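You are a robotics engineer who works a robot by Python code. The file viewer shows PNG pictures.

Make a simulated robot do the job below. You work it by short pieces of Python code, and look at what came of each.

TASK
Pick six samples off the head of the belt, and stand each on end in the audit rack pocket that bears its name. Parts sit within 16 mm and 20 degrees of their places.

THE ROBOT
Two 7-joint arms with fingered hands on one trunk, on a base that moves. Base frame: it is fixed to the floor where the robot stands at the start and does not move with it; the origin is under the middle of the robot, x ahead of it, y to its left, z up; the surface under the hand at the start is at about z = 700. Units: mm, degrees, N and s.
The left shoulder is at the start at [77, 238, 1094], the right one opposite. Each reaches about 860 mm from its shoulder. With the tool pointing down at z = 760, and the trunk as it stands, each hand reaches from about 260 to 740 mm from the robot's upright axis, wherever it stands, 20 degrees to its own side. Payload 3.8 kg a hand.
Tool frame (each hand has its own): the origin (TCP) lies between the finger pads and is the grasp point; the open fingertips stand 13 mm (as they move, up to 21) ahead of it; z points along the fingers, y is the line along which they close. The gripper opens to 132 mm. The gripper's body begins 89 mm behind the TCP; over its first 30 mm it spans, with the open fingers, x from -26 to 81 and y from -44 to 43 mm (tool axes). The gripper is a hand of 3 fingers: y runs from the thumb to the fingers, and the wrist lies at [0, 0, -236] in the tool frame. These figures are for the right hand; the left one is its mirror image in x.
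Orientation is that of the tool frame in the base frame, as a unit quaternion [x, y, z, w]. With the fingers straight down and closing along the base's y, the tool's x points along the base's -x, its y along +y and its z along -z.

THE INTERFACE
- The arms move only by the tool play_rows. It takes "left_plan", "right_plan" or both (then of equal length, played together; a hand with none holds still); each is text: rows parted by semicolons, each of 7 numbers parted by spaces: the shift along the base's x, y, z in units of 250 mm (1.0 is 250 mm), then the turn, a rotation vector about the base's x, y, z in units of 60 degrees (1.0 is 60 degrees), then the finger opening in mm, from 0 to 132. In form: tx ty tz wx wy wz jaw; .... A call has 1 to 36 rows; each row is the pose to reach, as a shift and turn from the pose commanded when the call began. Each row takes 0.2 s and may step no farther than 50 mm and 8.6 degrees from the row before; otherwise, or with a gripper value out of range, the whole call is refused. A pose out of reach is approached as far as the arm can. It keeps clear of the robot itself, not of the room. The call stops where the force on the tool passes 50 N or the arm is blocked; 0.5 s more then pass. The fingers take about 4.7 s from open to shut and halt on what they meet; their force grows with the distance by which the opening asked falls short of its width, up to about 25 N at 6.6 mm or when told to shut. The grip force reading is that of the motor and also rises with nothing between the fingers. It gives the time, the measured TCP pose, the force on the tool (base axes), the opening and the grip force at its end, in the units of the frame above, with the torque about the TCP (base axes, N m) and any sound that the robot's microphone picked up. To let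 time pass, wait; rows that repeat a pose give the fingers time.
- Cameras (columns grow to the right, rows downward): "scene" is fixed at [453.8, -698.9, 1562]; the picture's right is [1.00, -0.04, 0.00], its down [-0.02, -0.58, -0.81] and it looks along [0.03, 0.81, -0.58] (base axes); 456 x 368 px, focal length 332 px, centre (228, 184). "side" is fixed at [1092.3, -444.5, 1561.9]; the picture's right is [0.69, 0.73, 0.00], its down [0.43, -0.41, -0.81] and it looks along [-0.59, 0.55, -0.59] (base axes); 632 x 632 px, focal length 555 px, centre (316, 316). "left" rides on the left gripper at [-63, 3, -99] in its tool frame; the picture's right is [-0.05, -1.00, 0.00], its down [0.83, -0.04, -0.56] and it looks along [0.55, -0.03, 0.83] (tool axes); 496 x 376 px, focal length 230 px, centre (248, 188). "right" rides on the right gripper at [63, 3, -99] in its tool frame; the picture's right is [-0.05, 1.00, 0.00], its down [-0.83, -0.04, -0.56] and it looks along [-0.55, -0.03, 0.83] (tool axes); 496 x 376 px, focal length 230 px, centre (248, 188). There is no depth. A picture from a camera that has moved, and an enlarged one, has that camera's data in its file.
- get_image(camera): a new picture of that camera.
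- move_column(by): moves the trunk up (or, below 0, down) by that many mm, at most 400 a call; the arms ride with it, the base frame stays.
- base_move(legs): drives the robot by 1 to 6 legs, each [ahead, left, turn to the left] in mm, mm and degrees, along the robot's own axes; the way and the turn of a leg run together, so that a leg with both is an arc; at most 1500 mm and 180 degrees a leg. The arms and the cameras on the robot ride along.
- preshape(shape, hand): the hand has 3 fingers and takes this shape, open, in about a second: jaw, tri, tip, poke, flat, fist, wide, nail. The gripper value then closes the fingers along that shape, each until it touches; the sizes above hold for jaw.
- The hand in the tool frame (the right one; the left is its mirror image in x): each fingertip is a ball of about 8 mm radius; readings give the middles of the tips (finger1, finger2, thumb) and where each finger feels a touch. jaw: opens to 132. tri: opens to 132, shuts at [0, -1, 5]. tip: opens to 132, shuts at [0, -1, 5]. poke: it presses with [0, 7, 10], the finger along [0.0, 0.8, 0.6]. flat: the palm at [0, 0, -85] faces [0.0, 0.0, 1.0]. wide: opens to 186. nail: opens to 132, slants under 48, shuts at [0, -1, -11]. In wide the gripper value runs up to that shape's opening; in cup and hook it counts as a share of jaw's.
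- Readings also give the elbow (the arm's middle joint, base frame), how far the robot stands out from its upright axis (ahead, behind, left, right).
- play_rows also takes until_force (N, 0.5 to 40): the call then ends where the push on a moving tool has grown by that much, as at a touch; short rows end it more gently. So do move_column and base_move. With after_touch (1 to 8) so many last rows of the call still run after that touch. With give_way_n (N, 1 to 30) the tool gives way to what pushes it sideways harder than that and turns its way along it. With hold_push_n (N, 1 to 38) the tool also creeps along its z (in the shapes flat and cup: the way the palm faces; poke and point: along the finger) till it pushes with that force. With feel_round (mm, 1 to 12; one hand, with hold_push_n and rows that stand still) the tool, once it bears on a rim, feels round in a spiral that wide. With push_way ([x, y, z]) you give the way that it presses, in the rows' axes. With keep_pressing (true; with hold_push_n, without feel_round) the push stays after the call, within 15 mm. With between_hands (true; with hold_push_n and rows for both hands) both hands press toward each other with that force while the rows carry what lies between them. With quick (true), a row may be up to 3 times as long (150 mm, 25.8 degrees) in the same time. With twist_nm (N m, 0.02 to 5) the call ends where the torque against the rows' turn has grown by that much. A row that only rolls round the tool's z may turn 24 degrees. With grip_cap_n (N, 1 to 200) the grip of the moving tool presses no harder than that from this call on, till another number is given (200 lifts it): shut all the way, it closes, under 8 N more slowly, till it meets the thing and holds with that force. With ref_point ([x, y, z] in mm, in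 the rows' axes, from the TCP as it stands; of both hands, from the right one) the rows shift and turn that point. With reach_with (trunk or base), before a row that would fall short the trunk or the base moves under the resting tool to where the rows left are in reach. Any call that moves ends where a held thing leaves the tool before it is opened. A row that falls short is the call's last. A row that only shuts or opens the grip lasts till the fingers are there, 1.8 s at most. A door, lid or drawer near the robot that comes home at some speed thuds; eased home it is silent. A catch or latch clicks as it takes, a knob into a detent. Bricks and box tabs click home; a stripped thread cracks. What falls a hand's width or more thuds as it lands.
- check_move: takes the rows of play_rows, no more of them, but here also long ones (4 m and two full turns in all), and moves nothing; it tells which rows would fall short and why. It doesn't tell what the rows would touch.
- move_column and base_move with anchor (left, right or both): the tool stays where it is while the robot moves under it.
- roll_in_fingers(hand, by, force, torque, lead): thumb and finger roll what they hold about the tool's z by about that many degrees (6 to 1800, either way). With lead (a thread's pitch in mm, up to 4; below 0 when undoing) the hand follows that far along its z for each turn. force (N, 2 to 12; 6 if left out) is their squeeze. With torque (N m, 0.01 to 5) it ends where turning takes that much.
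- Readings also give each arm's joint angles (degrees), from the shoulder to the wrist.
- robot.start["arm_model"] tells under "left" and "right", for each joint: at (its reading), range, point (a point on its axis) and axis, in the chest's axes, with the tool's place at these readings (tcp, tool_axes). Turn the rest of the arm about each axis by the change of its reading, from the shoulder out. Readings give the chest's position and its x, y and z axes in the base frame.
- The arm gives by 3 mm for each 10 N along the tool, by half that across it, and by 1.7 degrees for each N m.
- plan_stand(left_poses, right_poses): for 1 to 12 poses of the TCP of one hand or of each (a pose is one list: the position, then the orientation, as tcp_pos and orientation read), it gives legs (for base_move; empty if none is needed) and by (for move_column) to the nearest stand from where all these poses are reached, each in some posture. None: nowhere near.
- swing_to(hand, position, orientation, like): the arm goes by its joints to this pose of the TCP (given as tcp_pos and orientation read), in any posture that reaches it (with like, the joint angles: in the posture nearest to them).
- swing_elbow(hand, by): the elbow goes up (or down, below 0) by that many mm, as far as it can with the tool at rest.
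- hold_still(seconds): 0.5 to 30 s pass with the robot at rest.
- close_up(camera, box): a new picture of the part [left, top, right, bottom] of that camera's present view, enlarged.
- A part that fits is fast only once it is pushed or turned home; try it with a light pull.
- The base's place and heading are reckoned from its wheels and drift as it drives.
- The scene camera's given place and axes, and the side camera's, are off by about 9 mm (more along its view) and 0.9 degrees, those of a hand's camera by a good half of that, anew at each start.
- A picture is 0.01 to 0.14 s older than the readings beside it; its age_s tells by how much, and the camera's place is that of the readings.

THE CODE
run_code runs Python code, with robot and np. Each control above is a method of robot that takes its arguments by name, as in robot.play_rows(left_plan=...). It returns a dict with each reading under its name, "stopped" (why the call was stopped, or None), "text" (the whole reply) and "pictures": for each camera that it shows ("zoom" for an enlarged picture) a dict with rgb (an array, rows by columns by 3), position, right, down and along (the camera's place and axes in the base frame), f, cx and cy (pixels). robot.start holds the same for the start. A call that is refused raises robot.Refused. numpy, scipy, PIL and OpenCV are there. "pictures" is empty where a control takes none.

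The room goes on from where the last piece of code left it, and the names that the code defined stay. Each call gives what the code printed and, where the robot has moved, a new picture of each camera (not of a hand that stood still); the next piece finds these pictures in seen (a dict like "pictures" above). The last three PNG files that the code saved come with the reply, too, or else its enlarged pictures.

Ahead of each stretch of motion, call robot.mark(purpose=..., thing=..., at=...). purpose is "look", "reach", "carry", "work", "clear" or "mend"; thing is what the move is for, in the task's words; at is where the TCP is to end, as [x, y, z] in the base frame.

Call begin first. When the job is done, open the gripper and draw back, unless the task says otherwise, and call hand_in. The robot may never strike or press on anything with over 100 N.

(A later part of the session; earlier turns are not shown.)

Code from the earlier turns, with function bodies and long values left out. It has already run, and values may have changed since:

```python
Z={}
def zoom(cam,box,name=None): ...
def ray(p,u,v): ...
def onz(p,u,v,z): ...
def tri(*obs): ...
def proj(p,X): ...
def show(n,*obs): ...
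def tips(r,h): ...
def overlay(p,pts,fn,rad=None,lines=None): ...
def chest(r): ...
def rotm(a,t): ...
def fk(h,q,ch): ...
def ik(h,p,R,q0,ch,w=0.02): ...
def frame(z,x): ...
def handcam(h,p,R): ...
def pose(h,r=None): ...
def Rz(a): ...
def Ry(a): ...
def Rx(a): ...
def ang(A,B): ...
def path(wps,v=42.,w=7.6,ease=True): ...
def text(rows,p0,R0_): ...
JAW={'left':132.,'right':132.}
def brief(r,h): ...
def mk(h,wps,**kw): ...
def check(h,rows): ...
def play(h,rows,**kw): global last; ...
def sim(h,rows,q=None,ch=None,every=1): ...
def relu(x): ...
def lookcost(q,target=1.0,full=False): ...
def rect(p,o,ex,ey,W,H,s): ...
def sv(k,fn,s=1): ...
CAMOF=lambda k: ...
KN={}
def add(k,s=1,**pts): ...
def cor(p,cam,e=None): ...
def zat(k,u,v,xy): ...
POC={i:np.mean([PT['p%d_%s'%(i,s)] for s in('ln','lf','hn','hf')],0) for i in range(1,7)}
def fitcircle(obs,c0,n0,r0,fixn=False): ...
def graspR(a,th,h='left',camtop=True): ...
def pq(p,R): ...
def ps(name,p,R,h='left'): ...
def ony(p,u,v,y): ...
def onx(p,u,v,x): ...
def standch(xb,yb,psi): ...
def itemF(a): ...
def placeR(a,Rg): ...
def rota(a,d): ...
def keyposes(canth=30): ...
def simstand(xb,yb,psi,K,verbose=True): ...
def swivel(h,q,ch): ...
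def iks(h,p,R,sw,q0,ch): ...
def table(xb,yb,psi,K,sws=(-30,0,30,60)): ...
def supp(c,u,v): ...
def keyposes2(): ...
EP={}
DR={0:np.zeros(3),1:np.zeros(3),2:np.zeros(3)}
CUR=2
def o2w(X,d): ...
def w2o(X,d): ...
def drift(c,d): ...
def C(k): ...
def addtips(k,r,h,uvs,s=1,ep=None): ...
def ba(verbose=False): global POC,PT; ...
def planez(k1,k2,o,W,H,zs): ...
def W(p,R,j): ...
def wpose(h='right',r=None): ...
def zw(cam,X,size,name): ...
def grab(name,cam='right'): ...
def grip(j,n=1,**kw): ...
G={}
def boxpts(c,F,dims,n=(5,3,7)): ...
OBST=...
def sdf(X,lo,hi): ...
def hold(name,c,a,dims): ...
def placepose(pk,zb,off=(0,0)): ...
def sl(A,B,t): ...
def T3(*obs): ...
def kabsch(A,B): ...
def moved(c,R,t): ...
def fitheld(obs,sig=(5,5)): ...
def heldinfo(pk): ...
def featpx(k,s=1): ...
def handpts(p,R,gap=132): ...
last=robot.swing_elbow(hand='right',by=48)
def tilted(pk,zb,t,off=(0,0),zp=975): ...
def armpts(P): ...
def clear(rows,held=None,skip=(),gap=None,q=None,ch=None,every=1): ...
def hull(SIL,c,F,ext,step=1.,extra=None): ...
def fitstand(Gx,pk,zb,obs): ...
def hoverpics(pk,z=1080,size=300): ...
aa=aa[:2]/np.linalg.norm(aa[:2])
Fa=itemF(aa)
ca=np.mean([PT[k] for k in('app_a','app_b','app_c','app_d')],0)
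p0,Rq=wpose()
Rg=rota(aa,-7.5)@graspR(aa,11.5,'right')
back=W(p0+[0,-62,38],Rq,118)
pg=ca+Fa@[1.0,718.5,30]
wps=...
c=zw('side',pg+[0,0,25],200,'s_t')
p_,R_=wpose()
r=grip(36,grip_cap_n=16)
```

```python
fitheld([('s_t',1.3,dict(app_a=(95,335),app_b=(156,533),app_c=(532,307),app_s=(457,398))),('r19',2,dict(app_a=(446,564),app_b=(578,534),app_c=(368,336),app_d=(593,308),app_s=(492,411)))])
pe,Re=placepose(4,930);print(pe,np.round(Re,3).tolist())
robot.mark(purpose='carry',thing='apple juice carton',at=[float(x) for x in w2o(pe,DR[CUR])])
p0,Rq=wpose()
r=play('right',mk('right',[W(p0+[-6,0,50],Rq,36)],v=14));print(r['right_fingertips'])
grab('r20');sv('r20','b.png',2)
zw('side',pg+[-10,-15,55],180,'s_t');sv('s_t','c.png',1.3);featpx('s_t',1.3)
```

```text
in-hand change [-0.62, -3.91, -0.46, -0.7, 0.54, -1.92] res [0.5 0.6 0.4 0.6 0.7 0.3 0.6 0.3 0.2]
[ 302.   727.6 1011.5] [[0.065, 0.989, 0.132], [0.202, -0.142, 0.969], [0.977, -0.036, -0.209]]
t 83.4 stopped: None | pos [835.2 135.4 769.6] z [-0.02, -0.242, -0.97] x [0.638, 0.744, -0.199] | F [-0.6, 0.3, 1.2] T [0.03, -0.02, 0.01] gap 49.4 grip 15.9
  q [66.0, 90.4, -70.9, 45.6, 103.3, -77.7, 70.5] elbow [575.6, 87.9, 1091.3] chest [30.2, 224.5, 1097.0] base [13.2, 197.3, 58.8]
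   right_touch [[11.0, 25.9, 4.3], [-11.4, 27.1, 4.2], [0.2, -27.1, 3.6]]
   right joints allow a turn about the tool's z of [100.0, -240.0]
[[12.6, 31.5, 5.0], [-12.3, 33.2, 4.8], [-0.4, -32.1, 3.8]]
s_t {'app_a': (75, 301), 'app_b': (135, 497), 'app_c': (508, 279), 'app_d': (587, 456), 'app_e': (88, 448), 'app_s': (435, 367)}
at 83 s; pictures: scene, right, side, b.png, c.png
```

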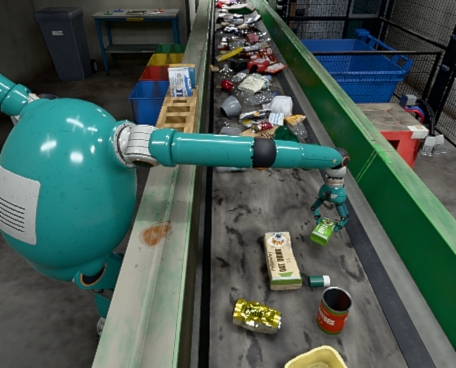

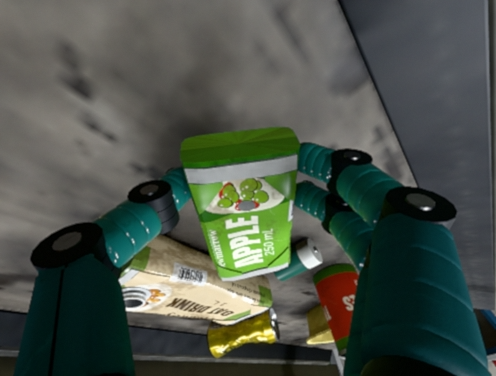

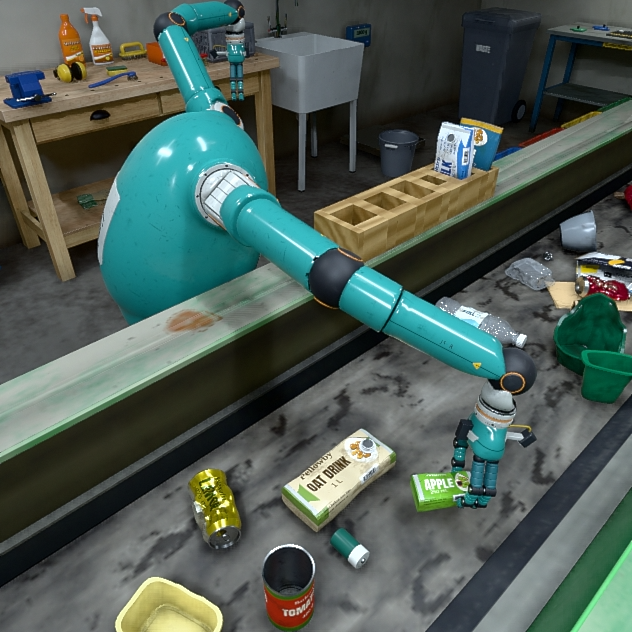

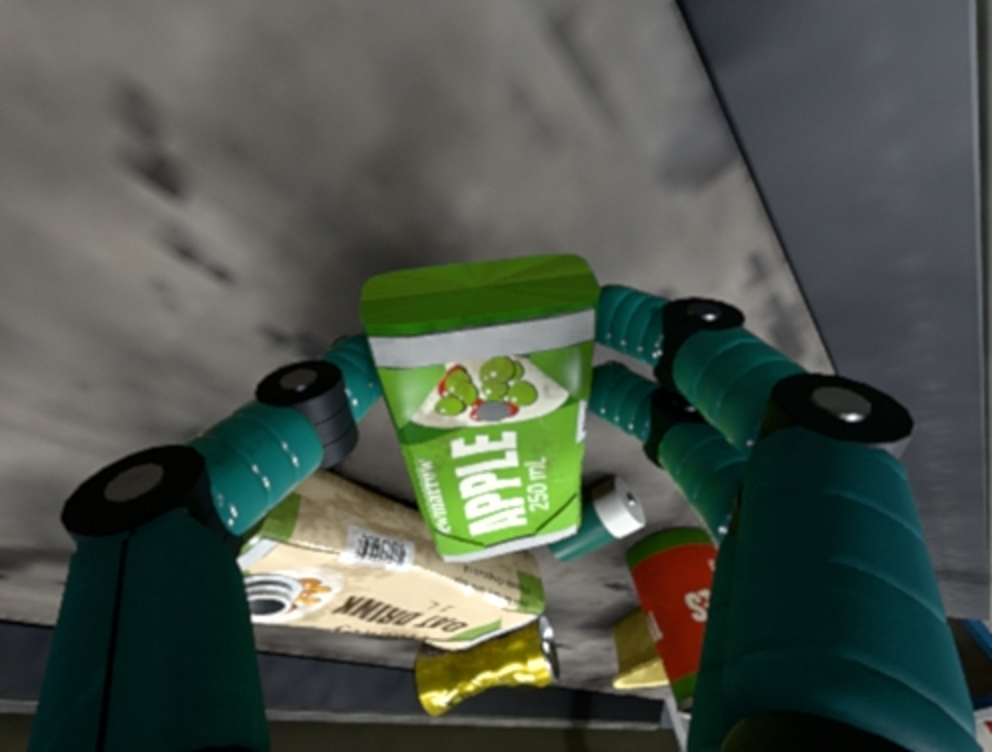

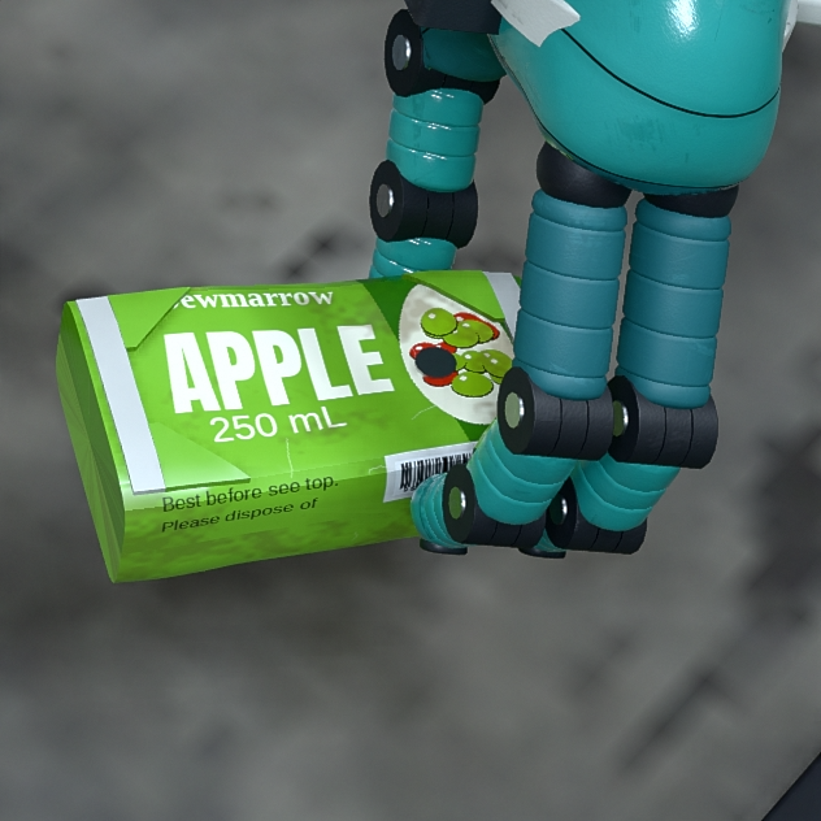

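```python
del OBST['apple']
c0,C0=chest(last)
for dy in(-200,-225,-245):
    ch2=(c0+[-8,dy,0],C0)
    for tl in (0,3):
        p,R=tilted(4,931,tl);p,R,_=W(p,R,0)
        for sw in(-15,-25,-35,-50):
            q,e=iks('right',p,R,sw,np.array([100,20,-55,50,10,-40,150.]),ch2);P=[o2w(x,DR[2]) for x in fk('right',q,ch2)[2]];X,rad=armpts(P)
            print(dy,tl,sw,np.round(q),round(e),np.round(P[3]),'clear',round((sdf(X,*OBST['rack'])-rad).min()))
p0,Rq=wpose();ph,Rp=placepose(4,1022,(0,-22))
wps=[W([770,200,900],sl(Rq,Rp,.1),36),W([560,470,1075],sl(Rq,Rp,.55),36),W(ph+[60,-45,8],sl(Rq,Rp,.88),36),W(ph,sl(Rq,Rp,.94),36)]
rows=mk('right',wps,v=40,w=6.5);check('right',rows);clear(rows,G['pts'],gap=55,every=2)
```

```text
-200 0 -15 [102.  22. -62.  63.  10. -41. 160.] 0 [ 394.  227. 1046.] clear 35
-200 0 -25 [ 98.  19. -53.  63.   7. -42. 152.] 0 [ 386.  225. 1023.] clear 23
-200 0 -35 [ 95.  16. -44.  63.   5. -42. 144.] 0 [ 373.  224. 1002.] clear 13
-200 0 -50 [ 90.  10. -32.  63.   1. -43. 132.] 0 [349. 223. 975.] clear 1
-200 3 -15 [104.  21. -62.  62.  15. -42. 155.] 0 [ 390.  230. 1053.] clear 42
-200 3 -25 [100.  19. -53.  62.  13. -43. 147.] 0 [ 382.  229. 1031.] clear 30
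-200 3 -35 [ 96.  15. -44.  61.  10. -44. 140.] 0 [ 370.  228. 1011.] clear 20
-200 3 -50 [ 92.   9. -31.  61.   5. -45. 129.] 0 [346. 228. 985.] clear 8
-225 0 -15 [105.  17. -62.  52.  11. -35. 158.] 0 [ 367.  215. 1053.] clear 38
-225 0 -25 [102.  15. -53.  52.   9. -36. 151.] 0 [ 360.  214. 1035.] clear 30
-225 0 -35 [ 99.  12. -44.  52.   6. -36. 143.] 0 [ 350.  213. 1019.] clear 23
-225 0 -50 [ 95.   7. -31.  51.   2. -37. 132.] 0 [331. 213. 998.] clear 13
-225 3 -15 [107.  16. -62.  50.  18. -36. 152.] 0 [ 361.  219. 1061.] clear 48
-225 3 -25 [103.  14. -53.  50.  14. -37. 145.] 0 [ 355.  218. 1044.] clear 40
-225 3 -35 [101.  11. -44.  49.  11. -38. 138.] 0 [ 346.  217. 1028.] clear 32
-225 3 -50 [ 97.   6. -30.  49.   6. -39. 128.] 0 [ 327.  217. 1009.] clear 23
-245 0 -15 [108.  12. -62.  40.  13. -29. 156.] 0 [ 336.  207. 1062.] clear 42
-245 0 -25 [105.  10. -53.  40.  10. -30. 149.] 0 [ 331.  206. 1049.] clear 37
-245 0 -35 [103.   8. -44.  39.   7. -30. 142.] 0 [ 324.  205. 1037.] clear 31
-245 0 -50 [100.   4. -30.  39.   2. -31. 131.] 0 [ 311.  205. 1023.] clear 25
-245 3 -15 [110.  11. -62.  37.  21. -30. 148.] 0 [ 328.  210. 1071.] clear 53
-245 3 -25 [107.   9. -52.  36.  17. -31. 142.] 0 [ 324.  209. 1059.] clear 47
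-245 3 -35 [105.   7. -43.  36.  13. -31. 136.] 0 [ 317.  209. 1049.] clear 43
-245 3 -50 [103.   3. -29.  36.   6. -32. 127.] 0 [ 305.  209. 1036.] clear 37
24 rows: every row is in reach
right fingertips at the last pose, as now bent (base frame): [[333.0, 710.0, 1112.0], [332.0, 703.0, 1089.0], [268.0, 717.0, 1104.0]]
0 [831. 142. 787.] [ 66.  94. -70.  52. 104. -77.  73.] e0 elbz 1109  hand 52 farskirt; arm 146 ledge; obj 54 oat;
2 [799. 171. 854.] [ 69. 106. -67.  70. 105. -79.  81.] e0 elbz 1162  hand 115 oat; arm 147 ledge; obj 67 oat;
4 [761. 210. 912.] [ 72. 114. -63.  84. 107. -79.  88.] e0 elbz 1196  hand 166 oat; arm 148 ledge; obj 115 oat;
6 [720. 260. 959.] [ 76. 119. -59.  96. 110. -76.  94.] e0 elbz 1217  hand 212 oat; arm 149 ledge; obj 158 oat;
8 [ 680.  315. 1000.] [ 80. 120. -54. 104. 110. -74. 102.] e0 elbz 1222  hand 243 rack; arm 150 ledge; obj 215 oat;
10 [ 638.  373. 1035.] [ 84. 117. -48. 111. 108. -72. 111.] e0 elbz 1217  hand 209 rack; arm 151 ledge; obj 209 ledge;
12 [ 592.  432. 1062.] [ 88. 111. -43. 116. 101. -70. 122.] e0 elbz 1204  hand 181 rack; arm 152 ledge; obj 164 rack;
14 [ 541.  491. 1081.] [ 91. 102. -41. 122.  91. -70. 135.] e0 elbz 1186  hand 151 rack; arm 153 ledge; obj 121 rack;
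16 [ 487.  547. 1096.] [ 96.  91. -41. 127.  77. -71. 147.] e0 elbz 1167  hand 127 rack; arm 154 ledge; obj 76 rack;
18 [ 430.  602. 1106.] [100.  78. -45. 129.  61. -75. 156.] e0 elbz 1148  hand 114 rack; arm 156 ledge; obj 42 rack;
20 [ 370.  654. 1111.] [102.  65. -50. 128.  44. -77. 162.] e0 elbz 1128  hand 106 rack; arm 156 ledge; obj 40 rack;
22 [ 315.  696. 1106.] [104.  53. -55. 124.  31. -79. 166.] e0 elbz 1111  hand 67 milkS; arm 120 rack; obj 35 rack;
23 [ 302.  706. 1104.] [104.  50. -57. 123.  28. -80. 166.] e0 elbz 1107  hand 58 milkS; arm 113 rack; obj 33 rack;
at 83 s; pictures: scene, side
```

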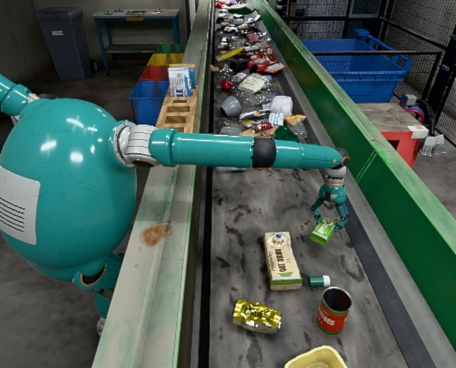

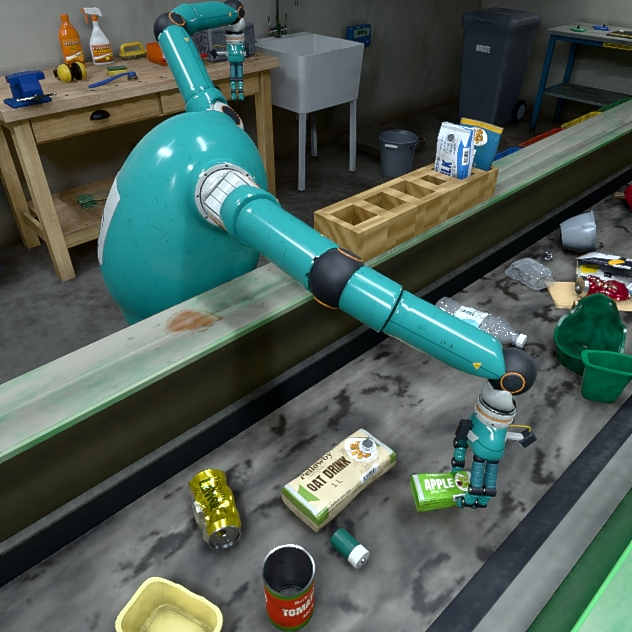

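```python
wps=[W([770,200,900],sl(Rq,Rp,.1),36),W([590,435,1060],sl(Rq,Rp,.5),36)]
r=play('right',mk('right',wps,v=40,w=6.5))
if r['stopped'] is None:
    v=Rz(-59)@[-8,-235,0]
    last=robot.base_move(legs=[[float(v[0]),float(v[1]),0]],anchor='right');brief(last,'right')
    DR[3]=DR[2].copy();CUR=3;B3=last
    TW=lambda h:np.array([o2w(t,DR[CUR]) for t in tips(last,h)])
    c=zw('side',TW('left').mean(0)+[0,0,50],220,'s_lt4');sv('s_lt4','a.png');print(proj(c,TW('left')))
    c=zw('side',TW('right').mean(0),200,'s_rt4');sv('s_rt4','b.png',1.5);print(1.5*proj(c,TW('right')));featpx('s_rt4',1.5)
    c=zw('scene',TW('right').mean(0),260,'c_rt4');sv('c_rt4','c.png',2);print(2*proj(c,TW('right')));featpx('c_rt4',2)
    grab('r21')
```

```text
t 86.7 stopped: None | pos [ 588.3  436.  1059.2] z [0.181, 0.511, -0.84] x [0.395, 0.745, 0.538] | F [0.6, 0.3, -0.7] T [-0.01, -0.01, -0.01] gap 49.3 grip 15.4
  q [84.9, 111.9, -41.9, 117.2, 101.3, -67.6, 122.1] elbow [536.7, 20.1, 1202.7] chest [30.0, 224.2, 1097.8] base [13.2, 197.3, 58.8]
   right_touch [[11.1, 25.2, 4.3], [-11.9, 28.5, 3.7], [-0.7, -26.8, 3.9]]
   right joints allow a turn about the tool's z of [50.0, -290.0]
t 92.0 stopped: None | pos [ 588.2  436.6 1058.6] z [0.181, 0.511, -0.84] x [0.395, 0.745, 0.538] | F [-0.2, -0.3, 0.1] T [-0.01, 0.01, 0.04] gap 49.3 grip 15.8
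  q [106.3, 63.6, -50.3, 75.0, 76.0, -82.7, 119.9] elbow [542.8, 39.9, 1140.8] chest [22.8, -10.5, 1094.8] base [5.5, -42.4, 58.6]
   right_touch [[11.0, 26.0, 4.4], [-12.0, 28.1, 5.1], [0.5, -26.6, 4.1]]
[[284.4 508.2]
 [353.9 505.9]
 [382.8 388. ]]
[[578.3 497.1]
 [480.6 571. ]
 [370.7 378.9]]
s_rt4 {'app_a': (73, 617), 'app_b': (207, 753), 'app_c': (435, 290), 'app_d': (571, 410), 'app_e': (168, 724), 'app_s': (403, 433)}
[[544.1 356.9]
 [520.7 428.8]
 [322.4 342.2]]
c_rt4 {'app_a': (254, 580), 'app_b': (423, 625), 'app_c': (357, 261), 'app_d': (521, 299), 'app_e': (342, 627), 'app_s': (412, 360)}
at 92 s; pictures: scene, right, left, side, a.png, b.png, c.png
```

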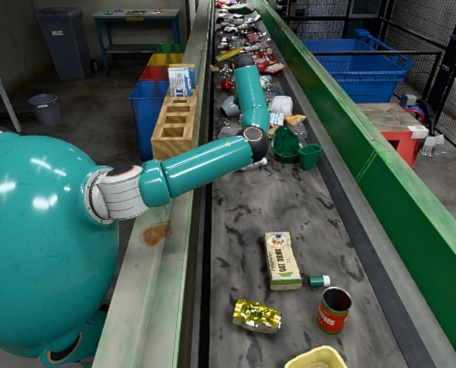

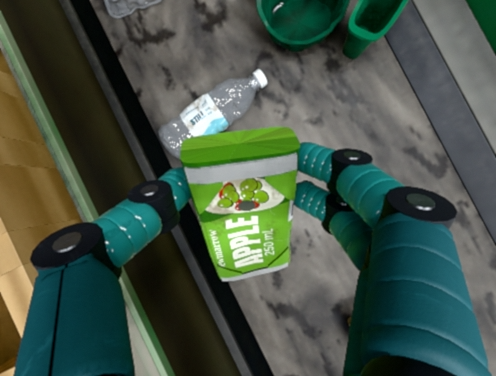

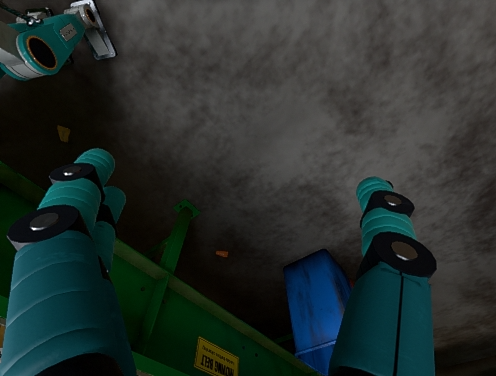

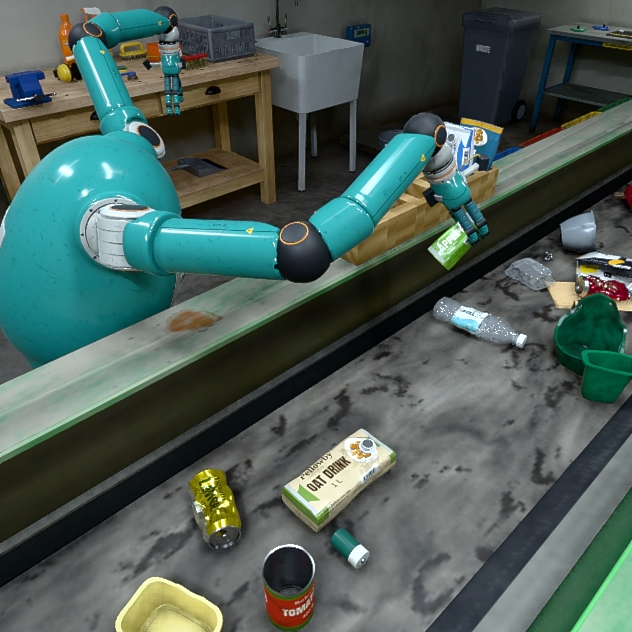

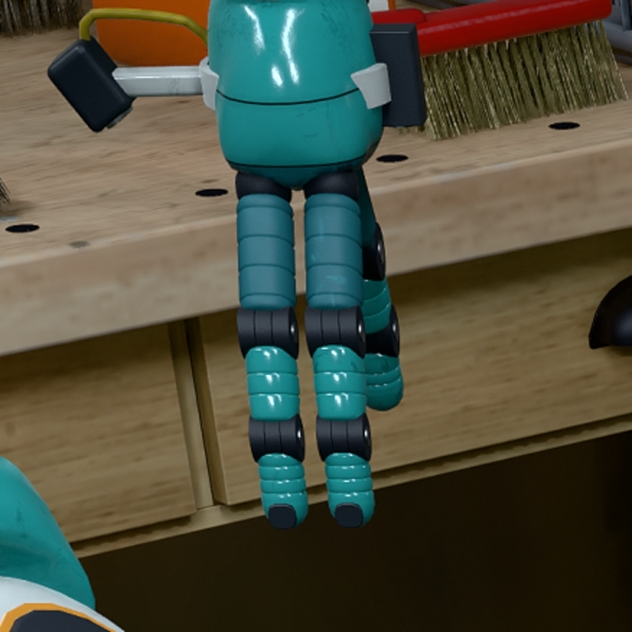

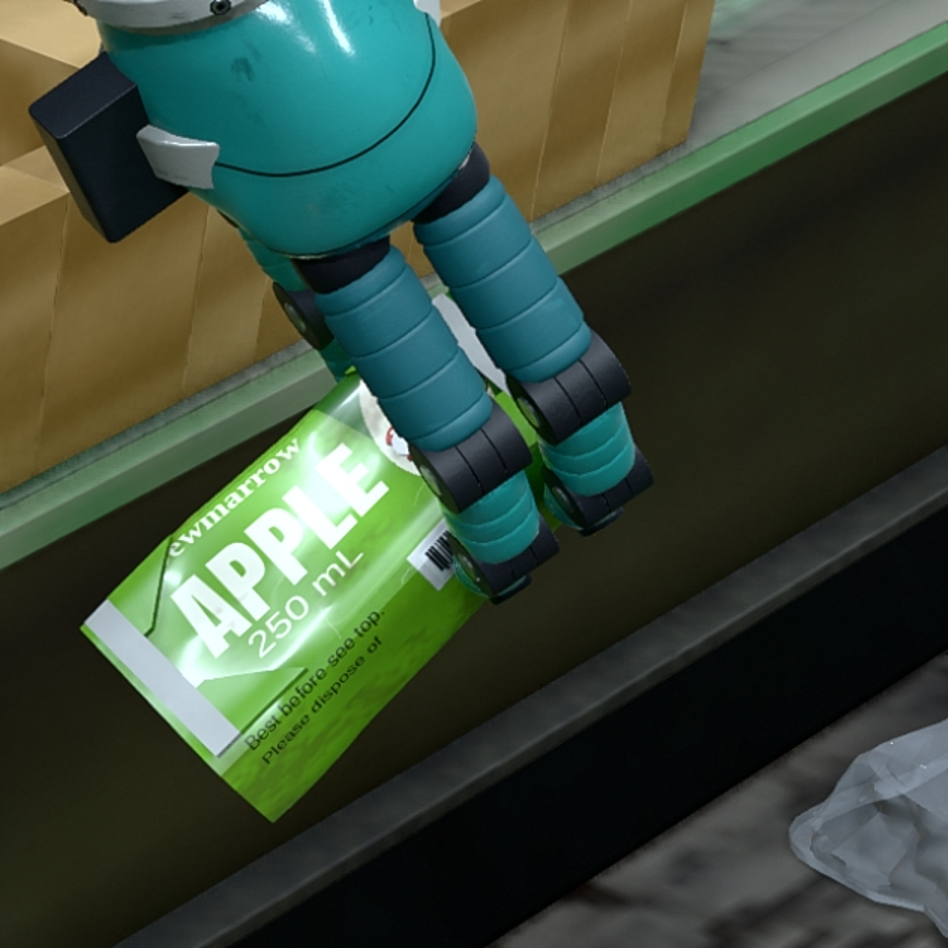

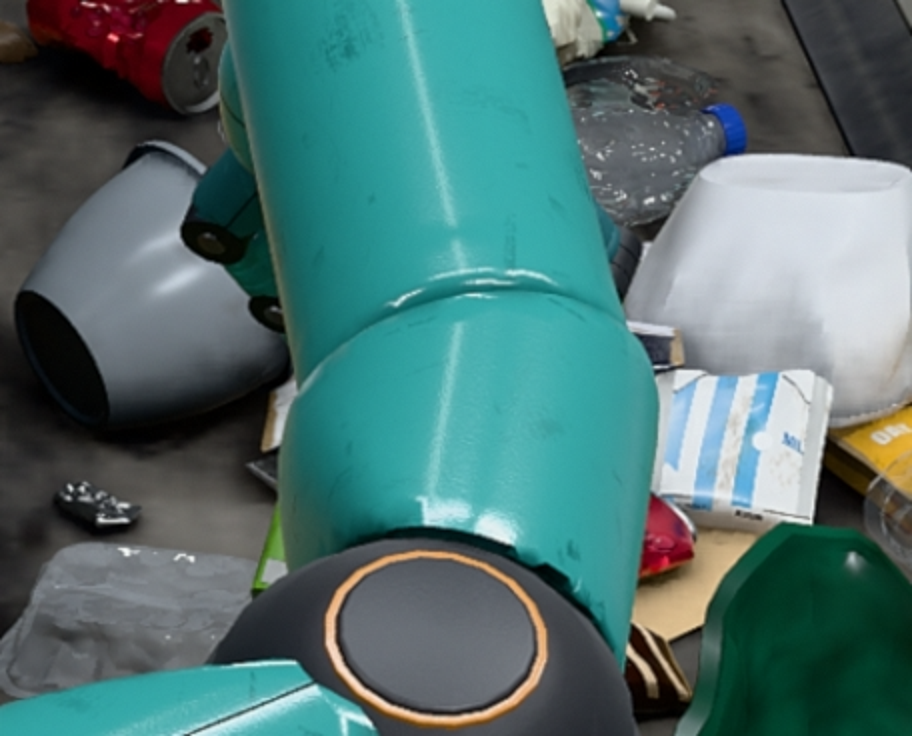

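```python
addtips('s_lt4',B3,'left',[(285,503),(351,502),(382,388)])
ph,Rp=placepose(4,1002,(0,-4))
wps=[W([460,580,1098],sl(Rq,Rp,.74),36),W(ph+[45,-40,12],sl(Rq,Rp,.93),36),W(ph,Rp,36)]
rows=mk('right',wps,v=38,w=6.5);clear(rows,G['pts'],gap=55)
r=play('right',rows);heldinfo(4);H5=last
hoverpics(4,1050,220)
```

```text
0 [ 580.  450. 1064.] [107.  62. -50.  75.  75. -82. 121.] e0 elbz 1142  hand 172 rack; arm 156 ledge; obj 153 rack;
1 [ 558.  475. 1074.] [108.  60. -51.  76.  72. -79. 123.] e0 elbz 1142  hand 160 rack; arm 156 ledge; obj 135 rack;
2 [ 535.  501. 1084.] [109.  57. -51.  76.  69. -76. 125.] e0 elbz 1141  hand 148 rack; arm 156 ledge; obj 116 rack;
3 [ 512.  527. 1091.] [110.  53. -52.  76.  65. -73. 128.] e0 elbz 1140  hand 137 rack; arm 157 ledge; obj 97 rack;
4 [ 487.  552. 1096.] [110.  50. -53.  76.  61. -70. 130.] e0 elbz 1137  hand 128 rack; arm 157 ledge; obj 77 rack;
5 [ 463.  577. 1098.] [111.  47. -53.  75.  57. -66. 132.] e0 elbz 1132  hand 116 rack; arm 157 ledge; obj 57 rack;
6 [ 437.  602. 1098.] [111.  43. -55.  73.  52. -62. 135.] e0 elbz 1126  hand 107 rack; arm 157 ledge; obj 39 rack;
7 [ 411.  626. 1098.] [111.  39. -56.  71.  46. -58. 137.] e0 elbz 1120  hand 103 rack; arm 157 ledge; obj 29 rack;
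8 [ 385.  650. 1097.] [111.  34. -57.  68.  41. -54. 140.] e0 elbz 1113  hand 97 rack; arm 146 rack; obj 27 rack;
9 [ 358.  674. 1096.] [111.  30. -57.  64.  35. -50. 142.] e0 elbz 1107  hand 88 rack; arm 128 rack; obj 25 rack;
10 [ 332.  697. 1093.] [112.  24. -58.  58.  29. -44. 145.] e0 elbz 1100  hand 67 milkS; arm 111 rack; obj 23 rack;
11 [ 312.  714. 1087.] [112.  20. -59.  53.  24. -40. 147.] e0 elbz 1094  hand 50 milkS; arm 97 rack; obj 18 rack;
12 [ 302.  724. 1084.] [112.  17. -59.  49.  21. -37. 149.] e0 elbz 1091  hand 41 milkS; arm 90 rack; obj 16 rack;
t 95.0 stopped: None | pos [ 301.5  725.1 1081.7] z [0.137, 0.968, -0.209] x [0.061, 0.202, 0.977] | F [-0.1, -0.6, -0.5] T [-0.04, -0.01, -0.02] gap 49.3 grip 16.3
  q [111.6, 17.0, -59.0, 49.0, 21.0, -37.1, 148.7] elbow [356.3, 211.4, 1091.4] chest [22.6, -10.4, 1095.0] base [5.5, -42.4, 58.6]
   right_touch [[11.5, 26.1, 4.7], [-12.1, 27.1, 5.2], [0.8, -27.2, 4.1]]
   right joints allow a turn about the tool's z of [100.0, -360.0]
bottom centre [ 301.2  729.4 1000.2] off pocket [ 1.6 -3.2] turn off (x,y,z) [ 0.  -0.2 -0.1]
r_t {'app_a': (441, 562), 'app_b': (576, 533), 'app_c': (361, 333), 'app_d': (590, 305), 'app_e': (504, 508), 'app_s': (488, 409)}
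s_t {'app_a': (321, 669), 'app_b': (496, 726), 'app_c': (392, 235), 'app_d': (562, 291), 'app_e': (452, 687), 'app_s': (452, 380)}
c_t {'app_a': (392, 565), 'app_b': (562, 560), 'app_c': (360, 213), 'app_d': (534, 214), 'app_e': (485, 548), 'app_s': (453, 308)}
pocket in hand cam {'ln': [426.0, 580.0], 'hn': [586.0, 552.0], 'lf': [422.0, 494.0], 'hf': [561.0, 470.0]}
at 95 s; pictures: scene, right, side, a.png, b.png, c.png
```

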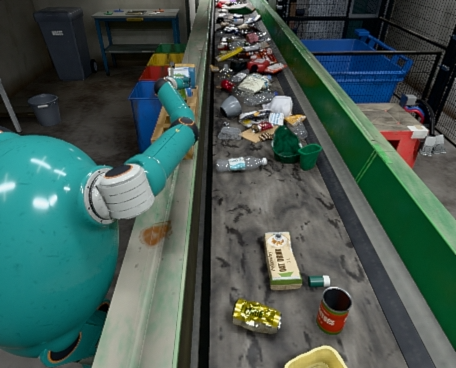

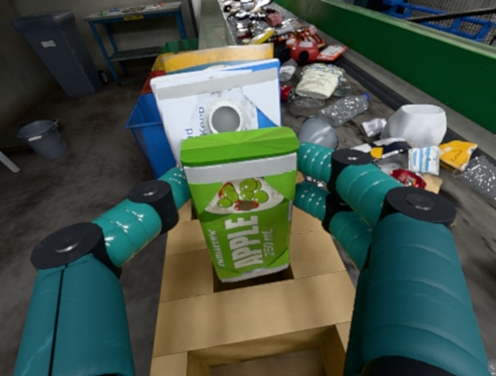

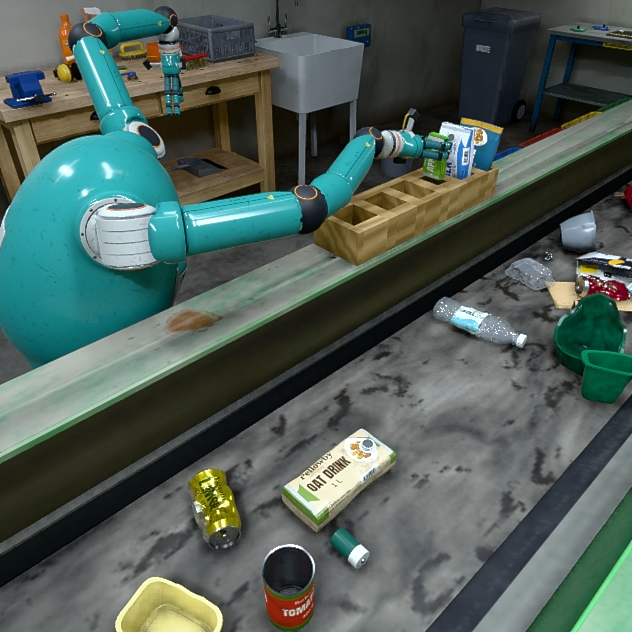

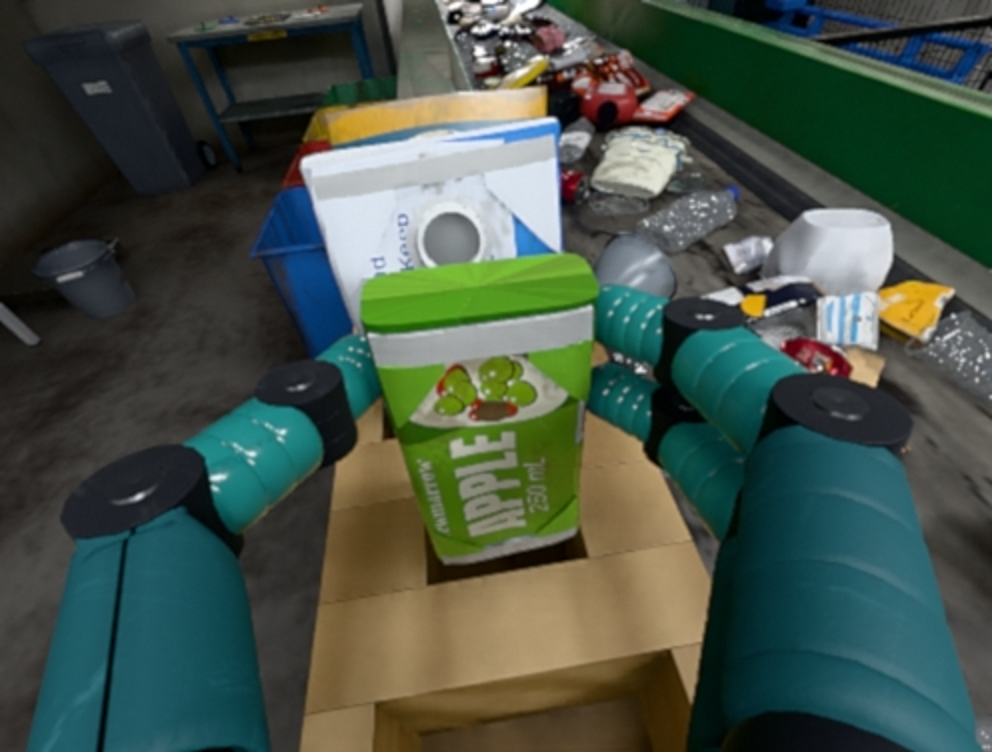

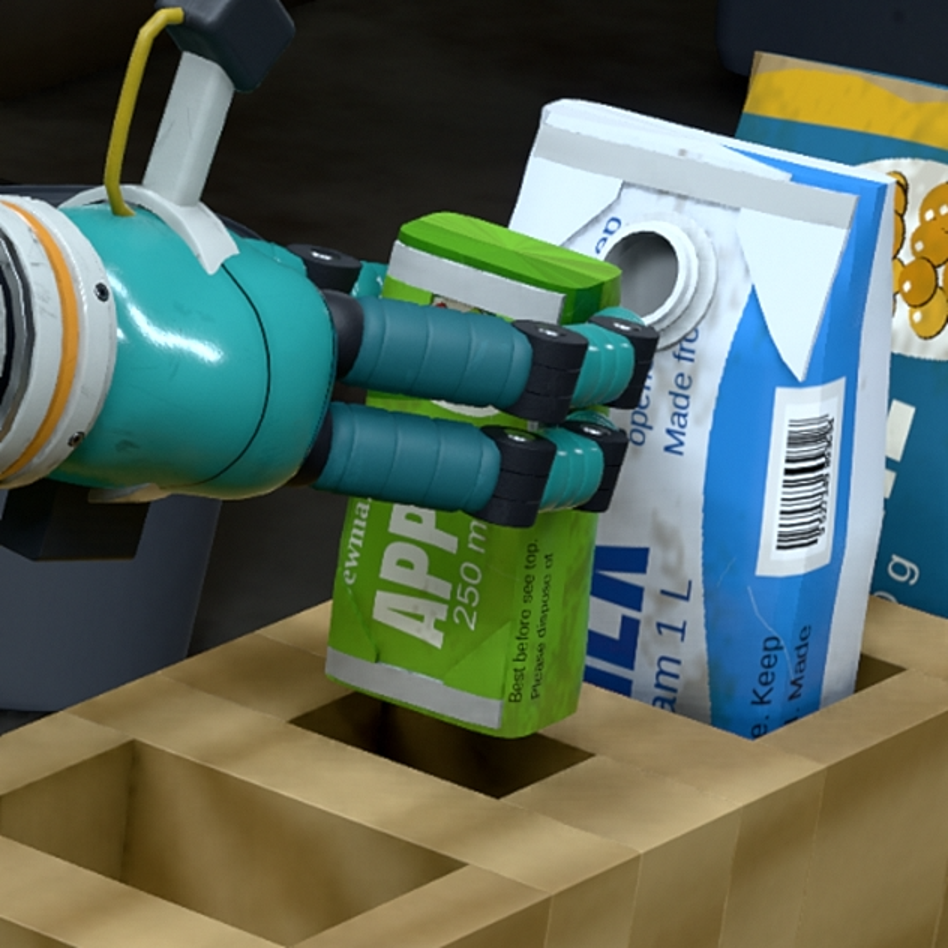

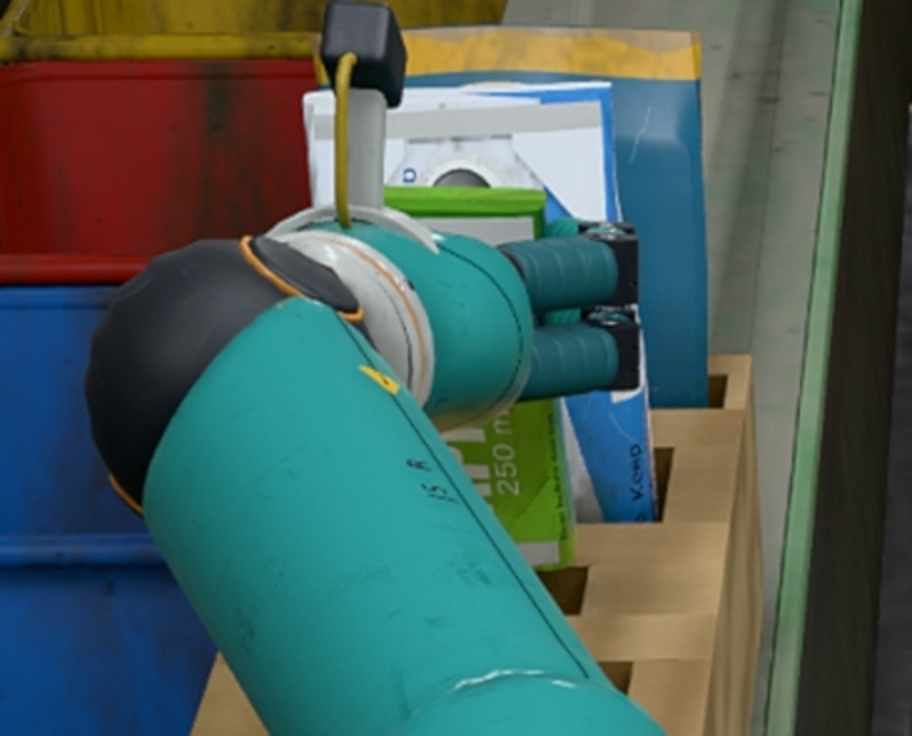

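```python
Z['r22']=Z['r_t'];EP['r22']=3
add('r22',2,p4_ln=(427,585),p4_hn=(587,557),p3_lf=(375,703),p3_hf=(670,648))
p_,R_=pose('right',B3)
for n,uv in dict(app_a=(84,623),app_b=(219,757),app_c=(440,293)).items():
    KN['h'+n]=p_+R_@G['feat'][n];EP['h'+n]=3;add('s_rt4',1.5,**{'h'+n:uv})
ba()
fitheld([('s_t',1.5,dict(app_a=(325,673),app_b=(498,729),app_c=(396,240),app_d=(565,294))),('c_t',2,dict(app_b=(558,563),app_d=(532,218))),('r_t',2,dict(app_a=(446,564),app_b=(578,534),app_c=(368,336),app_d=(593,307),app_s=(492,411)))])
heldinfo(4)
print([onz(C('s_t'),u/1.5,v/1.5,1001) for u,v in[(577,710),(530,735),(327,678)]],[PT['p4_'+s] for s in('ln','hn','lf','hf')])
print([onz(C('s_t'),u/1.5,v/1.5,985.6) for u,v in[(288,720),(498,799),(596,754)]])
print(ony(C('c_t'),576/2,545/2,735),onz(C('c_t'),581/2,614/2,985.6))
```

```text
side [-3.93, -2.35, -2.95, -0.17, 0.25, 0.09]
scene [3.39, 1.39, 4.52, -0.27, 0.0, 0.0]
left [3.22, -3.84, -5.43, 0.33, 0.3, 0.57]
right [1.28, -0.81, -0.35, 0.3, 0.19, -0.14]
drift 1 [1.97, -1.44, -0.06]
drift 2 [3.25, -1.44, 0.15]
drift 3 [4.3, -0.19, 0.31]
rms 0.6657023274177196
  big ('l2_c', 'p6_hf', 359.5, 342.5) [-0.9 -2.4]
  big ('s_rt', 'right_0.0_1', np.float64(554.5), np.float64(284.5)) [ 2.3 -0.3]
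  big ('s_rt2', 'right_13.3_1', np.float64(238.5), np.float64(504.5)) [-2.5  0.1]
  big ('c_rt3', 'right_22.0_0', np.float64(283.25), np.float64(321.25)) [ 3.  -1.7]
  big ('r3f', 'right_22.0_0', np.float64(395.25), np.float64(157.75)) [ 1.8 -2.6]
  big ('r3f', 'right_22.0_1', np.float64(381.25), np.float64(194.25)) [ 2.4 -0.7]
  big ('r4', 'pen1', 303.75, 266.75) [ 1.3 -4.2]
{1: array([296. , 432.1, 985.6]), 2: array([297. , 542.6, 985.6]), 3: array([298.5, 645.9, 985.7]), 4: array([299.6, 732.6, 985.7]), 5: array([300.8, 818.8, 985.5]), 6: array([301.7, 901.7, 985.4])}
in-hand change [-1.33, 0.63, 0.14, -0.31, -0.28, -0.11] res [0.1 0.5 0.2 0.4 1.6 0.9 0.9 0.5 0.7 0.7 0.5]
bottom centre [301.6 730.9 998.8] off pocket [ 2.  -1.7] turn off (x,y,z) [-0.3 -0.4 -0.2]
[array([ 331.8,  738.5, 1001. ]), array([ 333.1,  718.4, 1001. ]), array([ 279.5,  711.4, 1001. ])] [array([268.1, 713.8, 985.7]), array([331. , 713.1, 985.9]), array([268.2, 751.9, 985.6]), array([331.2, 751.5, 985.8])]
[array([267. , 715.4, 985.6]), array([329.9, 713.7, 985.6]), array([330.1, 752.2, 985.6])]
[329.1 735.  998.7] [330.9 713.9 985.6]
at 95 s; pictures: none, as the robot has not moved
```

```python
p1,Re=placepose(4,990,(.4,0));p2,_=placepose(4,929.5,(.4,0))
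rows=mk('right',[W(p1,Re,36),W(p2,Re,36)],v=8);clear(rows,gap=55,every=4)
r=play('right',rows,until_force=2.5);heldinfo(4)
zw('side',np.r_[POC[4][:2],1010]+[0,-40,0],260,'s_t');sv('s_t','b.png',1.3)
```

```text
0 [ 302.  727. 1078.] [111.  17. -59.  49.  21. -37. 149.] e0 elbz 1088  hand 38 milkS; arm 85 rack;
4 [ 302.  728. 1049.] [109.  16. -59.  49.  16. -35. 152.] e0 elbz 1071  hand 37 milkS; arm 64 rack;
8 [ 302.  728. 1021.] [106.  15. -59.  48.  12. -34. 155.] e0 elbz 1054  hand 12 rack; arm 42 rack;
10 [ 302.  728. 1012.] [105.  15. -59.  48.  11. -33. 156.] e0 elbz 1049  hand 4 rack; arm 35 rack;
t 98.3 stopped: None | pos [ 301.   725.3 1013.7] z [0.131, 0.971, -0.2] x [0.069, 0.193, 0.979] | F [0.5, 0.1, -0.5] T [0.02, -0.02, -0.01] gap 49.3 grip 15.9
  q [102.6, 12.9, -51.6, 48.0, 8.1, -33.9, 149.5] elbow [346.3, 207.8, 1038.1] chest [22.7, -10.3, 1094.8] base [5.5, -42.4, 58.6]
   right_touch [[10.8, 26.0, 4.7], [-12.6, 27.3, 4.8], [0.6, -26.7, 3.5]]
   right joints allow a turn about the tool's z of [100.0, -360.0]
bottom centre [300.4 731.9 930.8] off pocket [ 0.8 -0.7] turn off (x,y,z) [0.3 0.1 0. ]
at 98 s; pictures: scene, right, side, b.png
```

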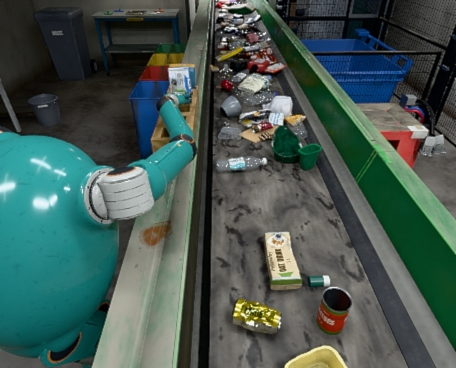

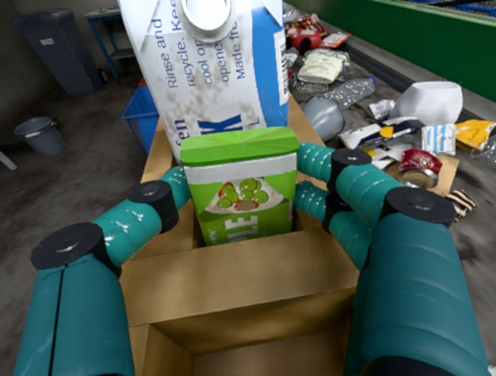

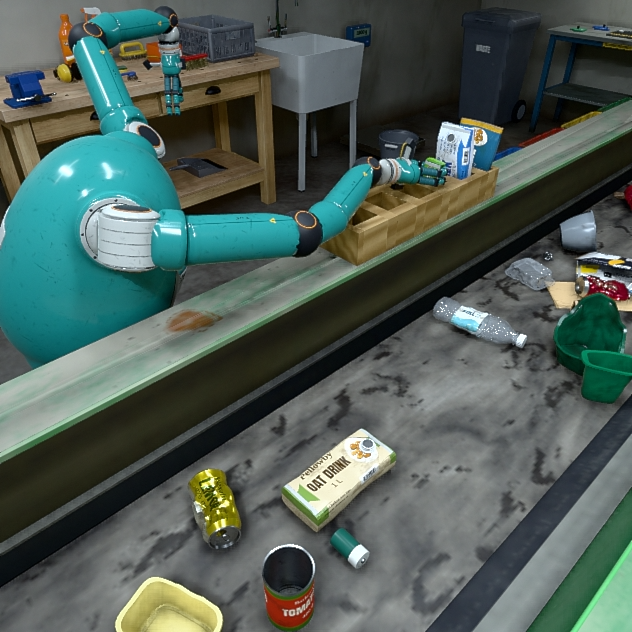

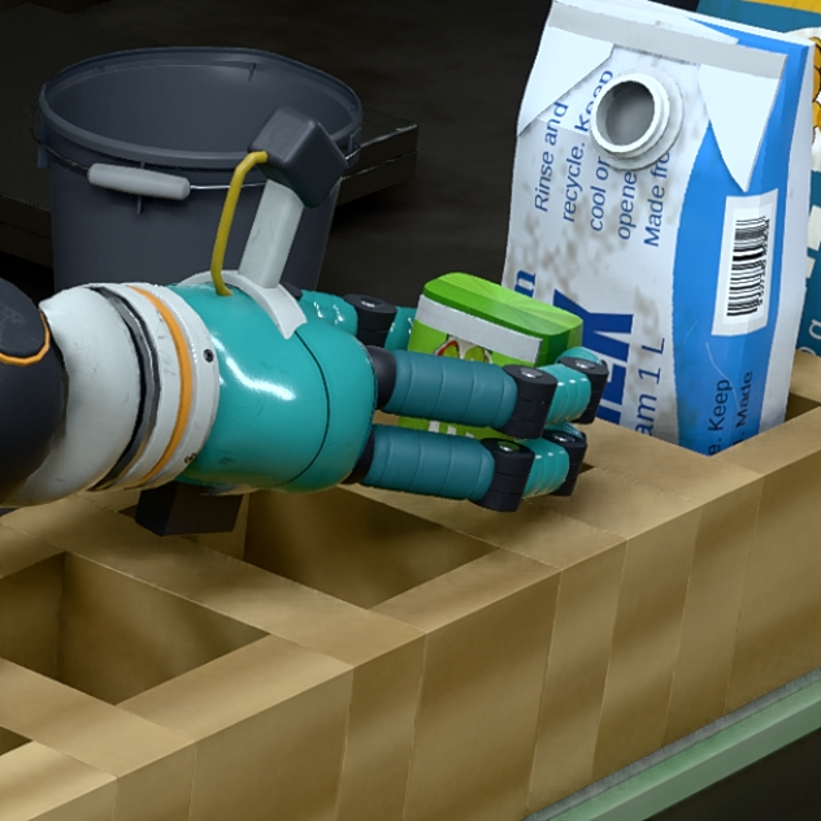

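```python
GA=dict(G);OBST['appleS']=([268,712,900],[332,754,1035])
ao=(PT['oat_c']+PT['oat_d'])/2-(PT['oat_a']+PT['oat_b'])/2;print([PT[k] for k in PT if k.startswith('oat')],ao);ao=ao[:2]/np.linalg.norm(ao[:2])
Fo=itemF(ao);co=np.mean([PT[k] for k in('oat_a','oat_b','oat_c','oat_d')],0);co[2]=0
SO={'s_oat':(1.5,[(43,535),(50,521),(187,430),(290,342),(410,250),(520,160),(640,78),(660,82),(790,172),(885,245),(904,272),(898,360),(800,440),(700,515),(600,605),(480,722),(400,785),(312,857),(298,852),(170,750),(62,645),(44,605)]),
'c_oat':(2,[(243,75),(250,58),(290,48),(480,41),(525,45),(535,65),(540,150),(560,260),(578,325),(615,415),(650,510),(669,580),(667,620),(657,660),(635,674),(520,687),(350,690),(320,675),(310,550),(285,420),(255,270),(244,180)]),
'r_oat':(2,[(67,196),(250,195),(450,180),(750,170),(900,180),(935,235),(941,275),(915,450),(897,549),(810,550),(725,540),(535,528),(400,551),(250,572),(92,574),(70,420),(51,280),(56,235)])}
Ho=hull(SO,co,Fo,[(-60,60),(699,760),(-110,110)])
for a in range(-95,101,15):
    S=Ho[abs(Ho[:,2]-a)<.6]
    if len(S): print(a,[(z,int(S[S[:,1]==z,0].min()),int(S[S[:,1]==z,0].max())) for z in(706,713,720,727,734,741) if (S[:,1]==z).any()])
p0,Rq=wpose()
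Rg=graspR(ao,30,'right');pg=co+Fo@[1.5,723.5,48];print(pg)
back=W(p0+[-6,-45,22],Rx(-3)@Rq,78)
wps=[W(p0+[35,-110,52],sl(Rq,Rg,.22),86),W([540,330,980],sl(Rq,Rg,.7),112),W(pg+[-8,30,115],Rg,112),W(pg+[0,8,58],Rg,112)]
JAW_=JAW['right'];JAW['right']=78
rows=mk('right',[back]+wps,v=46,w=8);JAW['right']=JAW_;check('right',rows+[W(pg,Rg,112)]);clear(rows+[W(pg,Rg,112)])
```

```text
[array([615.9, -70.9, 748.6]), array([697. , -71.8, 752.2]), array([618.4, 124.7, 749.2]), array([699.4, 124.1, 751.5]), array([657.5, -74.5, 727.7]), array([659. ,  98.5, 760.4])] [  2.4 195.7  -0. ]
-95 [(706, -43, 41), (713, -46, 44), (720, -50, 45), (727, -49, 45), (734, -49, 46), (741, -48, 45)]
-80 [(706, -43, 40), (713, -47, 43), (720, -50, 44), (727, -52, 44), (734, -50, 45), (741, -48, 44)]
-65 [(706, -44, 40), (713, -47, 42), (720, -50, 43), (727, -52, 44), (734, -50, 46), (741, -47, 43)]
-50 [(706, -44, 40), (713, -48, 42), (720, -51, 43), (727, -51, 45), (734, -48, 46), (741, -46, 43)]
-35 [(706, -44, 41), (713, -47, 42), (720, -50, 44), (727, -50, 45), (734, -47, 46), (741, -44, 44)]
-20 [(706, -43, 41), (713, -46, 43), (720, -49, 44), (727, -48, 45), (734, -45, 47), (741, -42, 45)]
-5 [(706, -42, 42), (713, -45, 43), (720, -48, 44), (727, -46, 46), (734, -43, 47), (741, -41, 45)]
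10 [(706, -41, 42), (713, -44, 44), (720, -47, 45), (727, -44, 46), (734, -42, 48), (741, -40, 45)]
25 [(706, -41, 42), (713, -44, 44), (720, -46, 45), (727, -44, 47), (734, -42, 48), (741, -40, 46)]
40 [(706, -41, 42), (713, -44, 44), (720, -46, 46), (727, -44, 47), (734, -43, 48), (741, -41, 46)]
55 [(706, -41, 42), (713, -45, 44), (720, -47, 45), (727, -45, 46), (734, -43, 47), (741, -42, 47)]
70 [(706, -42, 42), (713, -46, 44), (720, -47, 45), (727, -46, 46), (734, -44, 46), (741, -43, 47)]
85 [(706, -42, 40), (713, -46, 43), (720, -48, 44), (727, -47, 44), (734, -46, 45), (741, -45, 45)]
100 [(706, -43, 38), (713, -46, 41), (720, -48, 42), (727, -47, 43), (734, -47, 43), (741, -46, 42)]
[656.8  74.5 723.5]
22 rows: every row is in reach
right fingertips at the last pose, as now bent (base frame): [[683.0, 79.0, 713.0], [684.0, 58.0, 726.0], [618.0, 70.0, 720.0]]
0 [ 298.  707. 1024.] [101.  17. -52.  58.  10. -41. 148.] e0 elbz 1032  hand 7 appleS; arm 38 rack;
1 [ 298.  670. 1042.] [101.  23. -51.  71.  19. -52. 145.] e0 elbz 1042  hand 27 appleS; arm 68 rack;
2 [ 312.  647. 1056.] [104.  27. -50.  74.  32. -60. 137.] e0 elbz 1066  hand 48 rack; arm 105 rack;
3 [ 332.  624. 1065.] [106.  30. -48.  74.  43. -67. 130.] e0 elbz 1086  hand 58 rack; arm 131 rack;
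4 [ 355.  591. 1064.] [107.  34. -46.  76.  52. -75. 125.] e0 elbz 1097  hand 65 rack; arm 153 ledge;
5 [ 381.  555. 1058.] [107.  39. -44.  78.  58. -82. 122.] e0 elbz 1103  hand 60 rack; arm 156 ledge;
6 [ 408.  519. 1049.] [106.  43. -43.  80.  64. -87. 118.] e0 elbz 1106  hand 50 rack; arm 155 ledge;
7 [ 434.  484. 1039.] [105.  47. -42.  81.  69. -93. 115.] e0 elbz 1107  hand 39 rack; arm 155 ledge;
8 [ 460.  449. 1027.] [103.  50. -42.  81.  73. -97. 112.] e0 elbz 1106  hand 37 rack; arm 155 ledge;
9 [ 486.  414. 1014.] [ 102.   54.  -41.   81.   77. -101.  109.] e0 elbz 1105  hand 48 rack; arm 154 ledge;
10 [ 510.  378. 1000.] [ 100.   57.  -42.   81.   80. -106.  106.] e0 elbz 1104  hand 63 rack; arm 153 ledge;
11 [533. 342. 985.] [  98.   60.  -42.   81.   82. -110.  102.] e0 elbz 1102  hand 84 rack; arm 153 ledge;
12 [554. 305. 970.] [  96.   63.  -43.   81.   84. -113.   99.] e0 elbz 1099  hand 114 ledge; arm 152 ledge;
13 [573. 268. 954.] [  93.   67.  -45.   82.   86. -114.   97.] e0 elbz 1098  hand 124 ledge; arm 151 ledge;
14 [592. 231. 936.] [  91.   72.  -48.   83.   88. -114.   94.] e0 elbz 1100  hand 135 ledge; arm 151 ledge;
15 [610. 194. 916.] [  89.   75.  -50.   84.   88. -114.   91.] e0 elbz 1099  hand 147 ledge; arm 150 ledge;
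16 [626. 159. 893.] [  85.   78.  -52.   84.   88. -114.   87.] e0 elbz 1095  hand 119 oat; arm 149 ledge;
17 [640. 126. 865.] [  82.   79.  -55.   83.   86. -114.   84.] e0 elbz 1087  hand 85 oat; arm 145 ledge;
18 [651. 100. 830.] [  79.   78.  -58.   81.   84. -112.   81.] e0 elbz 1074  hand 50 oat; arm 139 ledge;
19 [655.  88. 799.] [  75.   78.  -59.   81.   83. -108.   80.] e0 elbz 1064  hand 22 oat; arm 134 ledge;
20 [657.  83. 782.] [  74.   78.  -59.   80.   82. -106.   80.] e0 elbz 1058  hand 11 oat; arm 131 ledge;
21 [657.  75. 724.] [  69.   74.  -61.   77.   80. -100.   79.] e0 elbz 1031  hand 4 belt; arm 118 ledge;
at 98 s; pictures: scene, side
```

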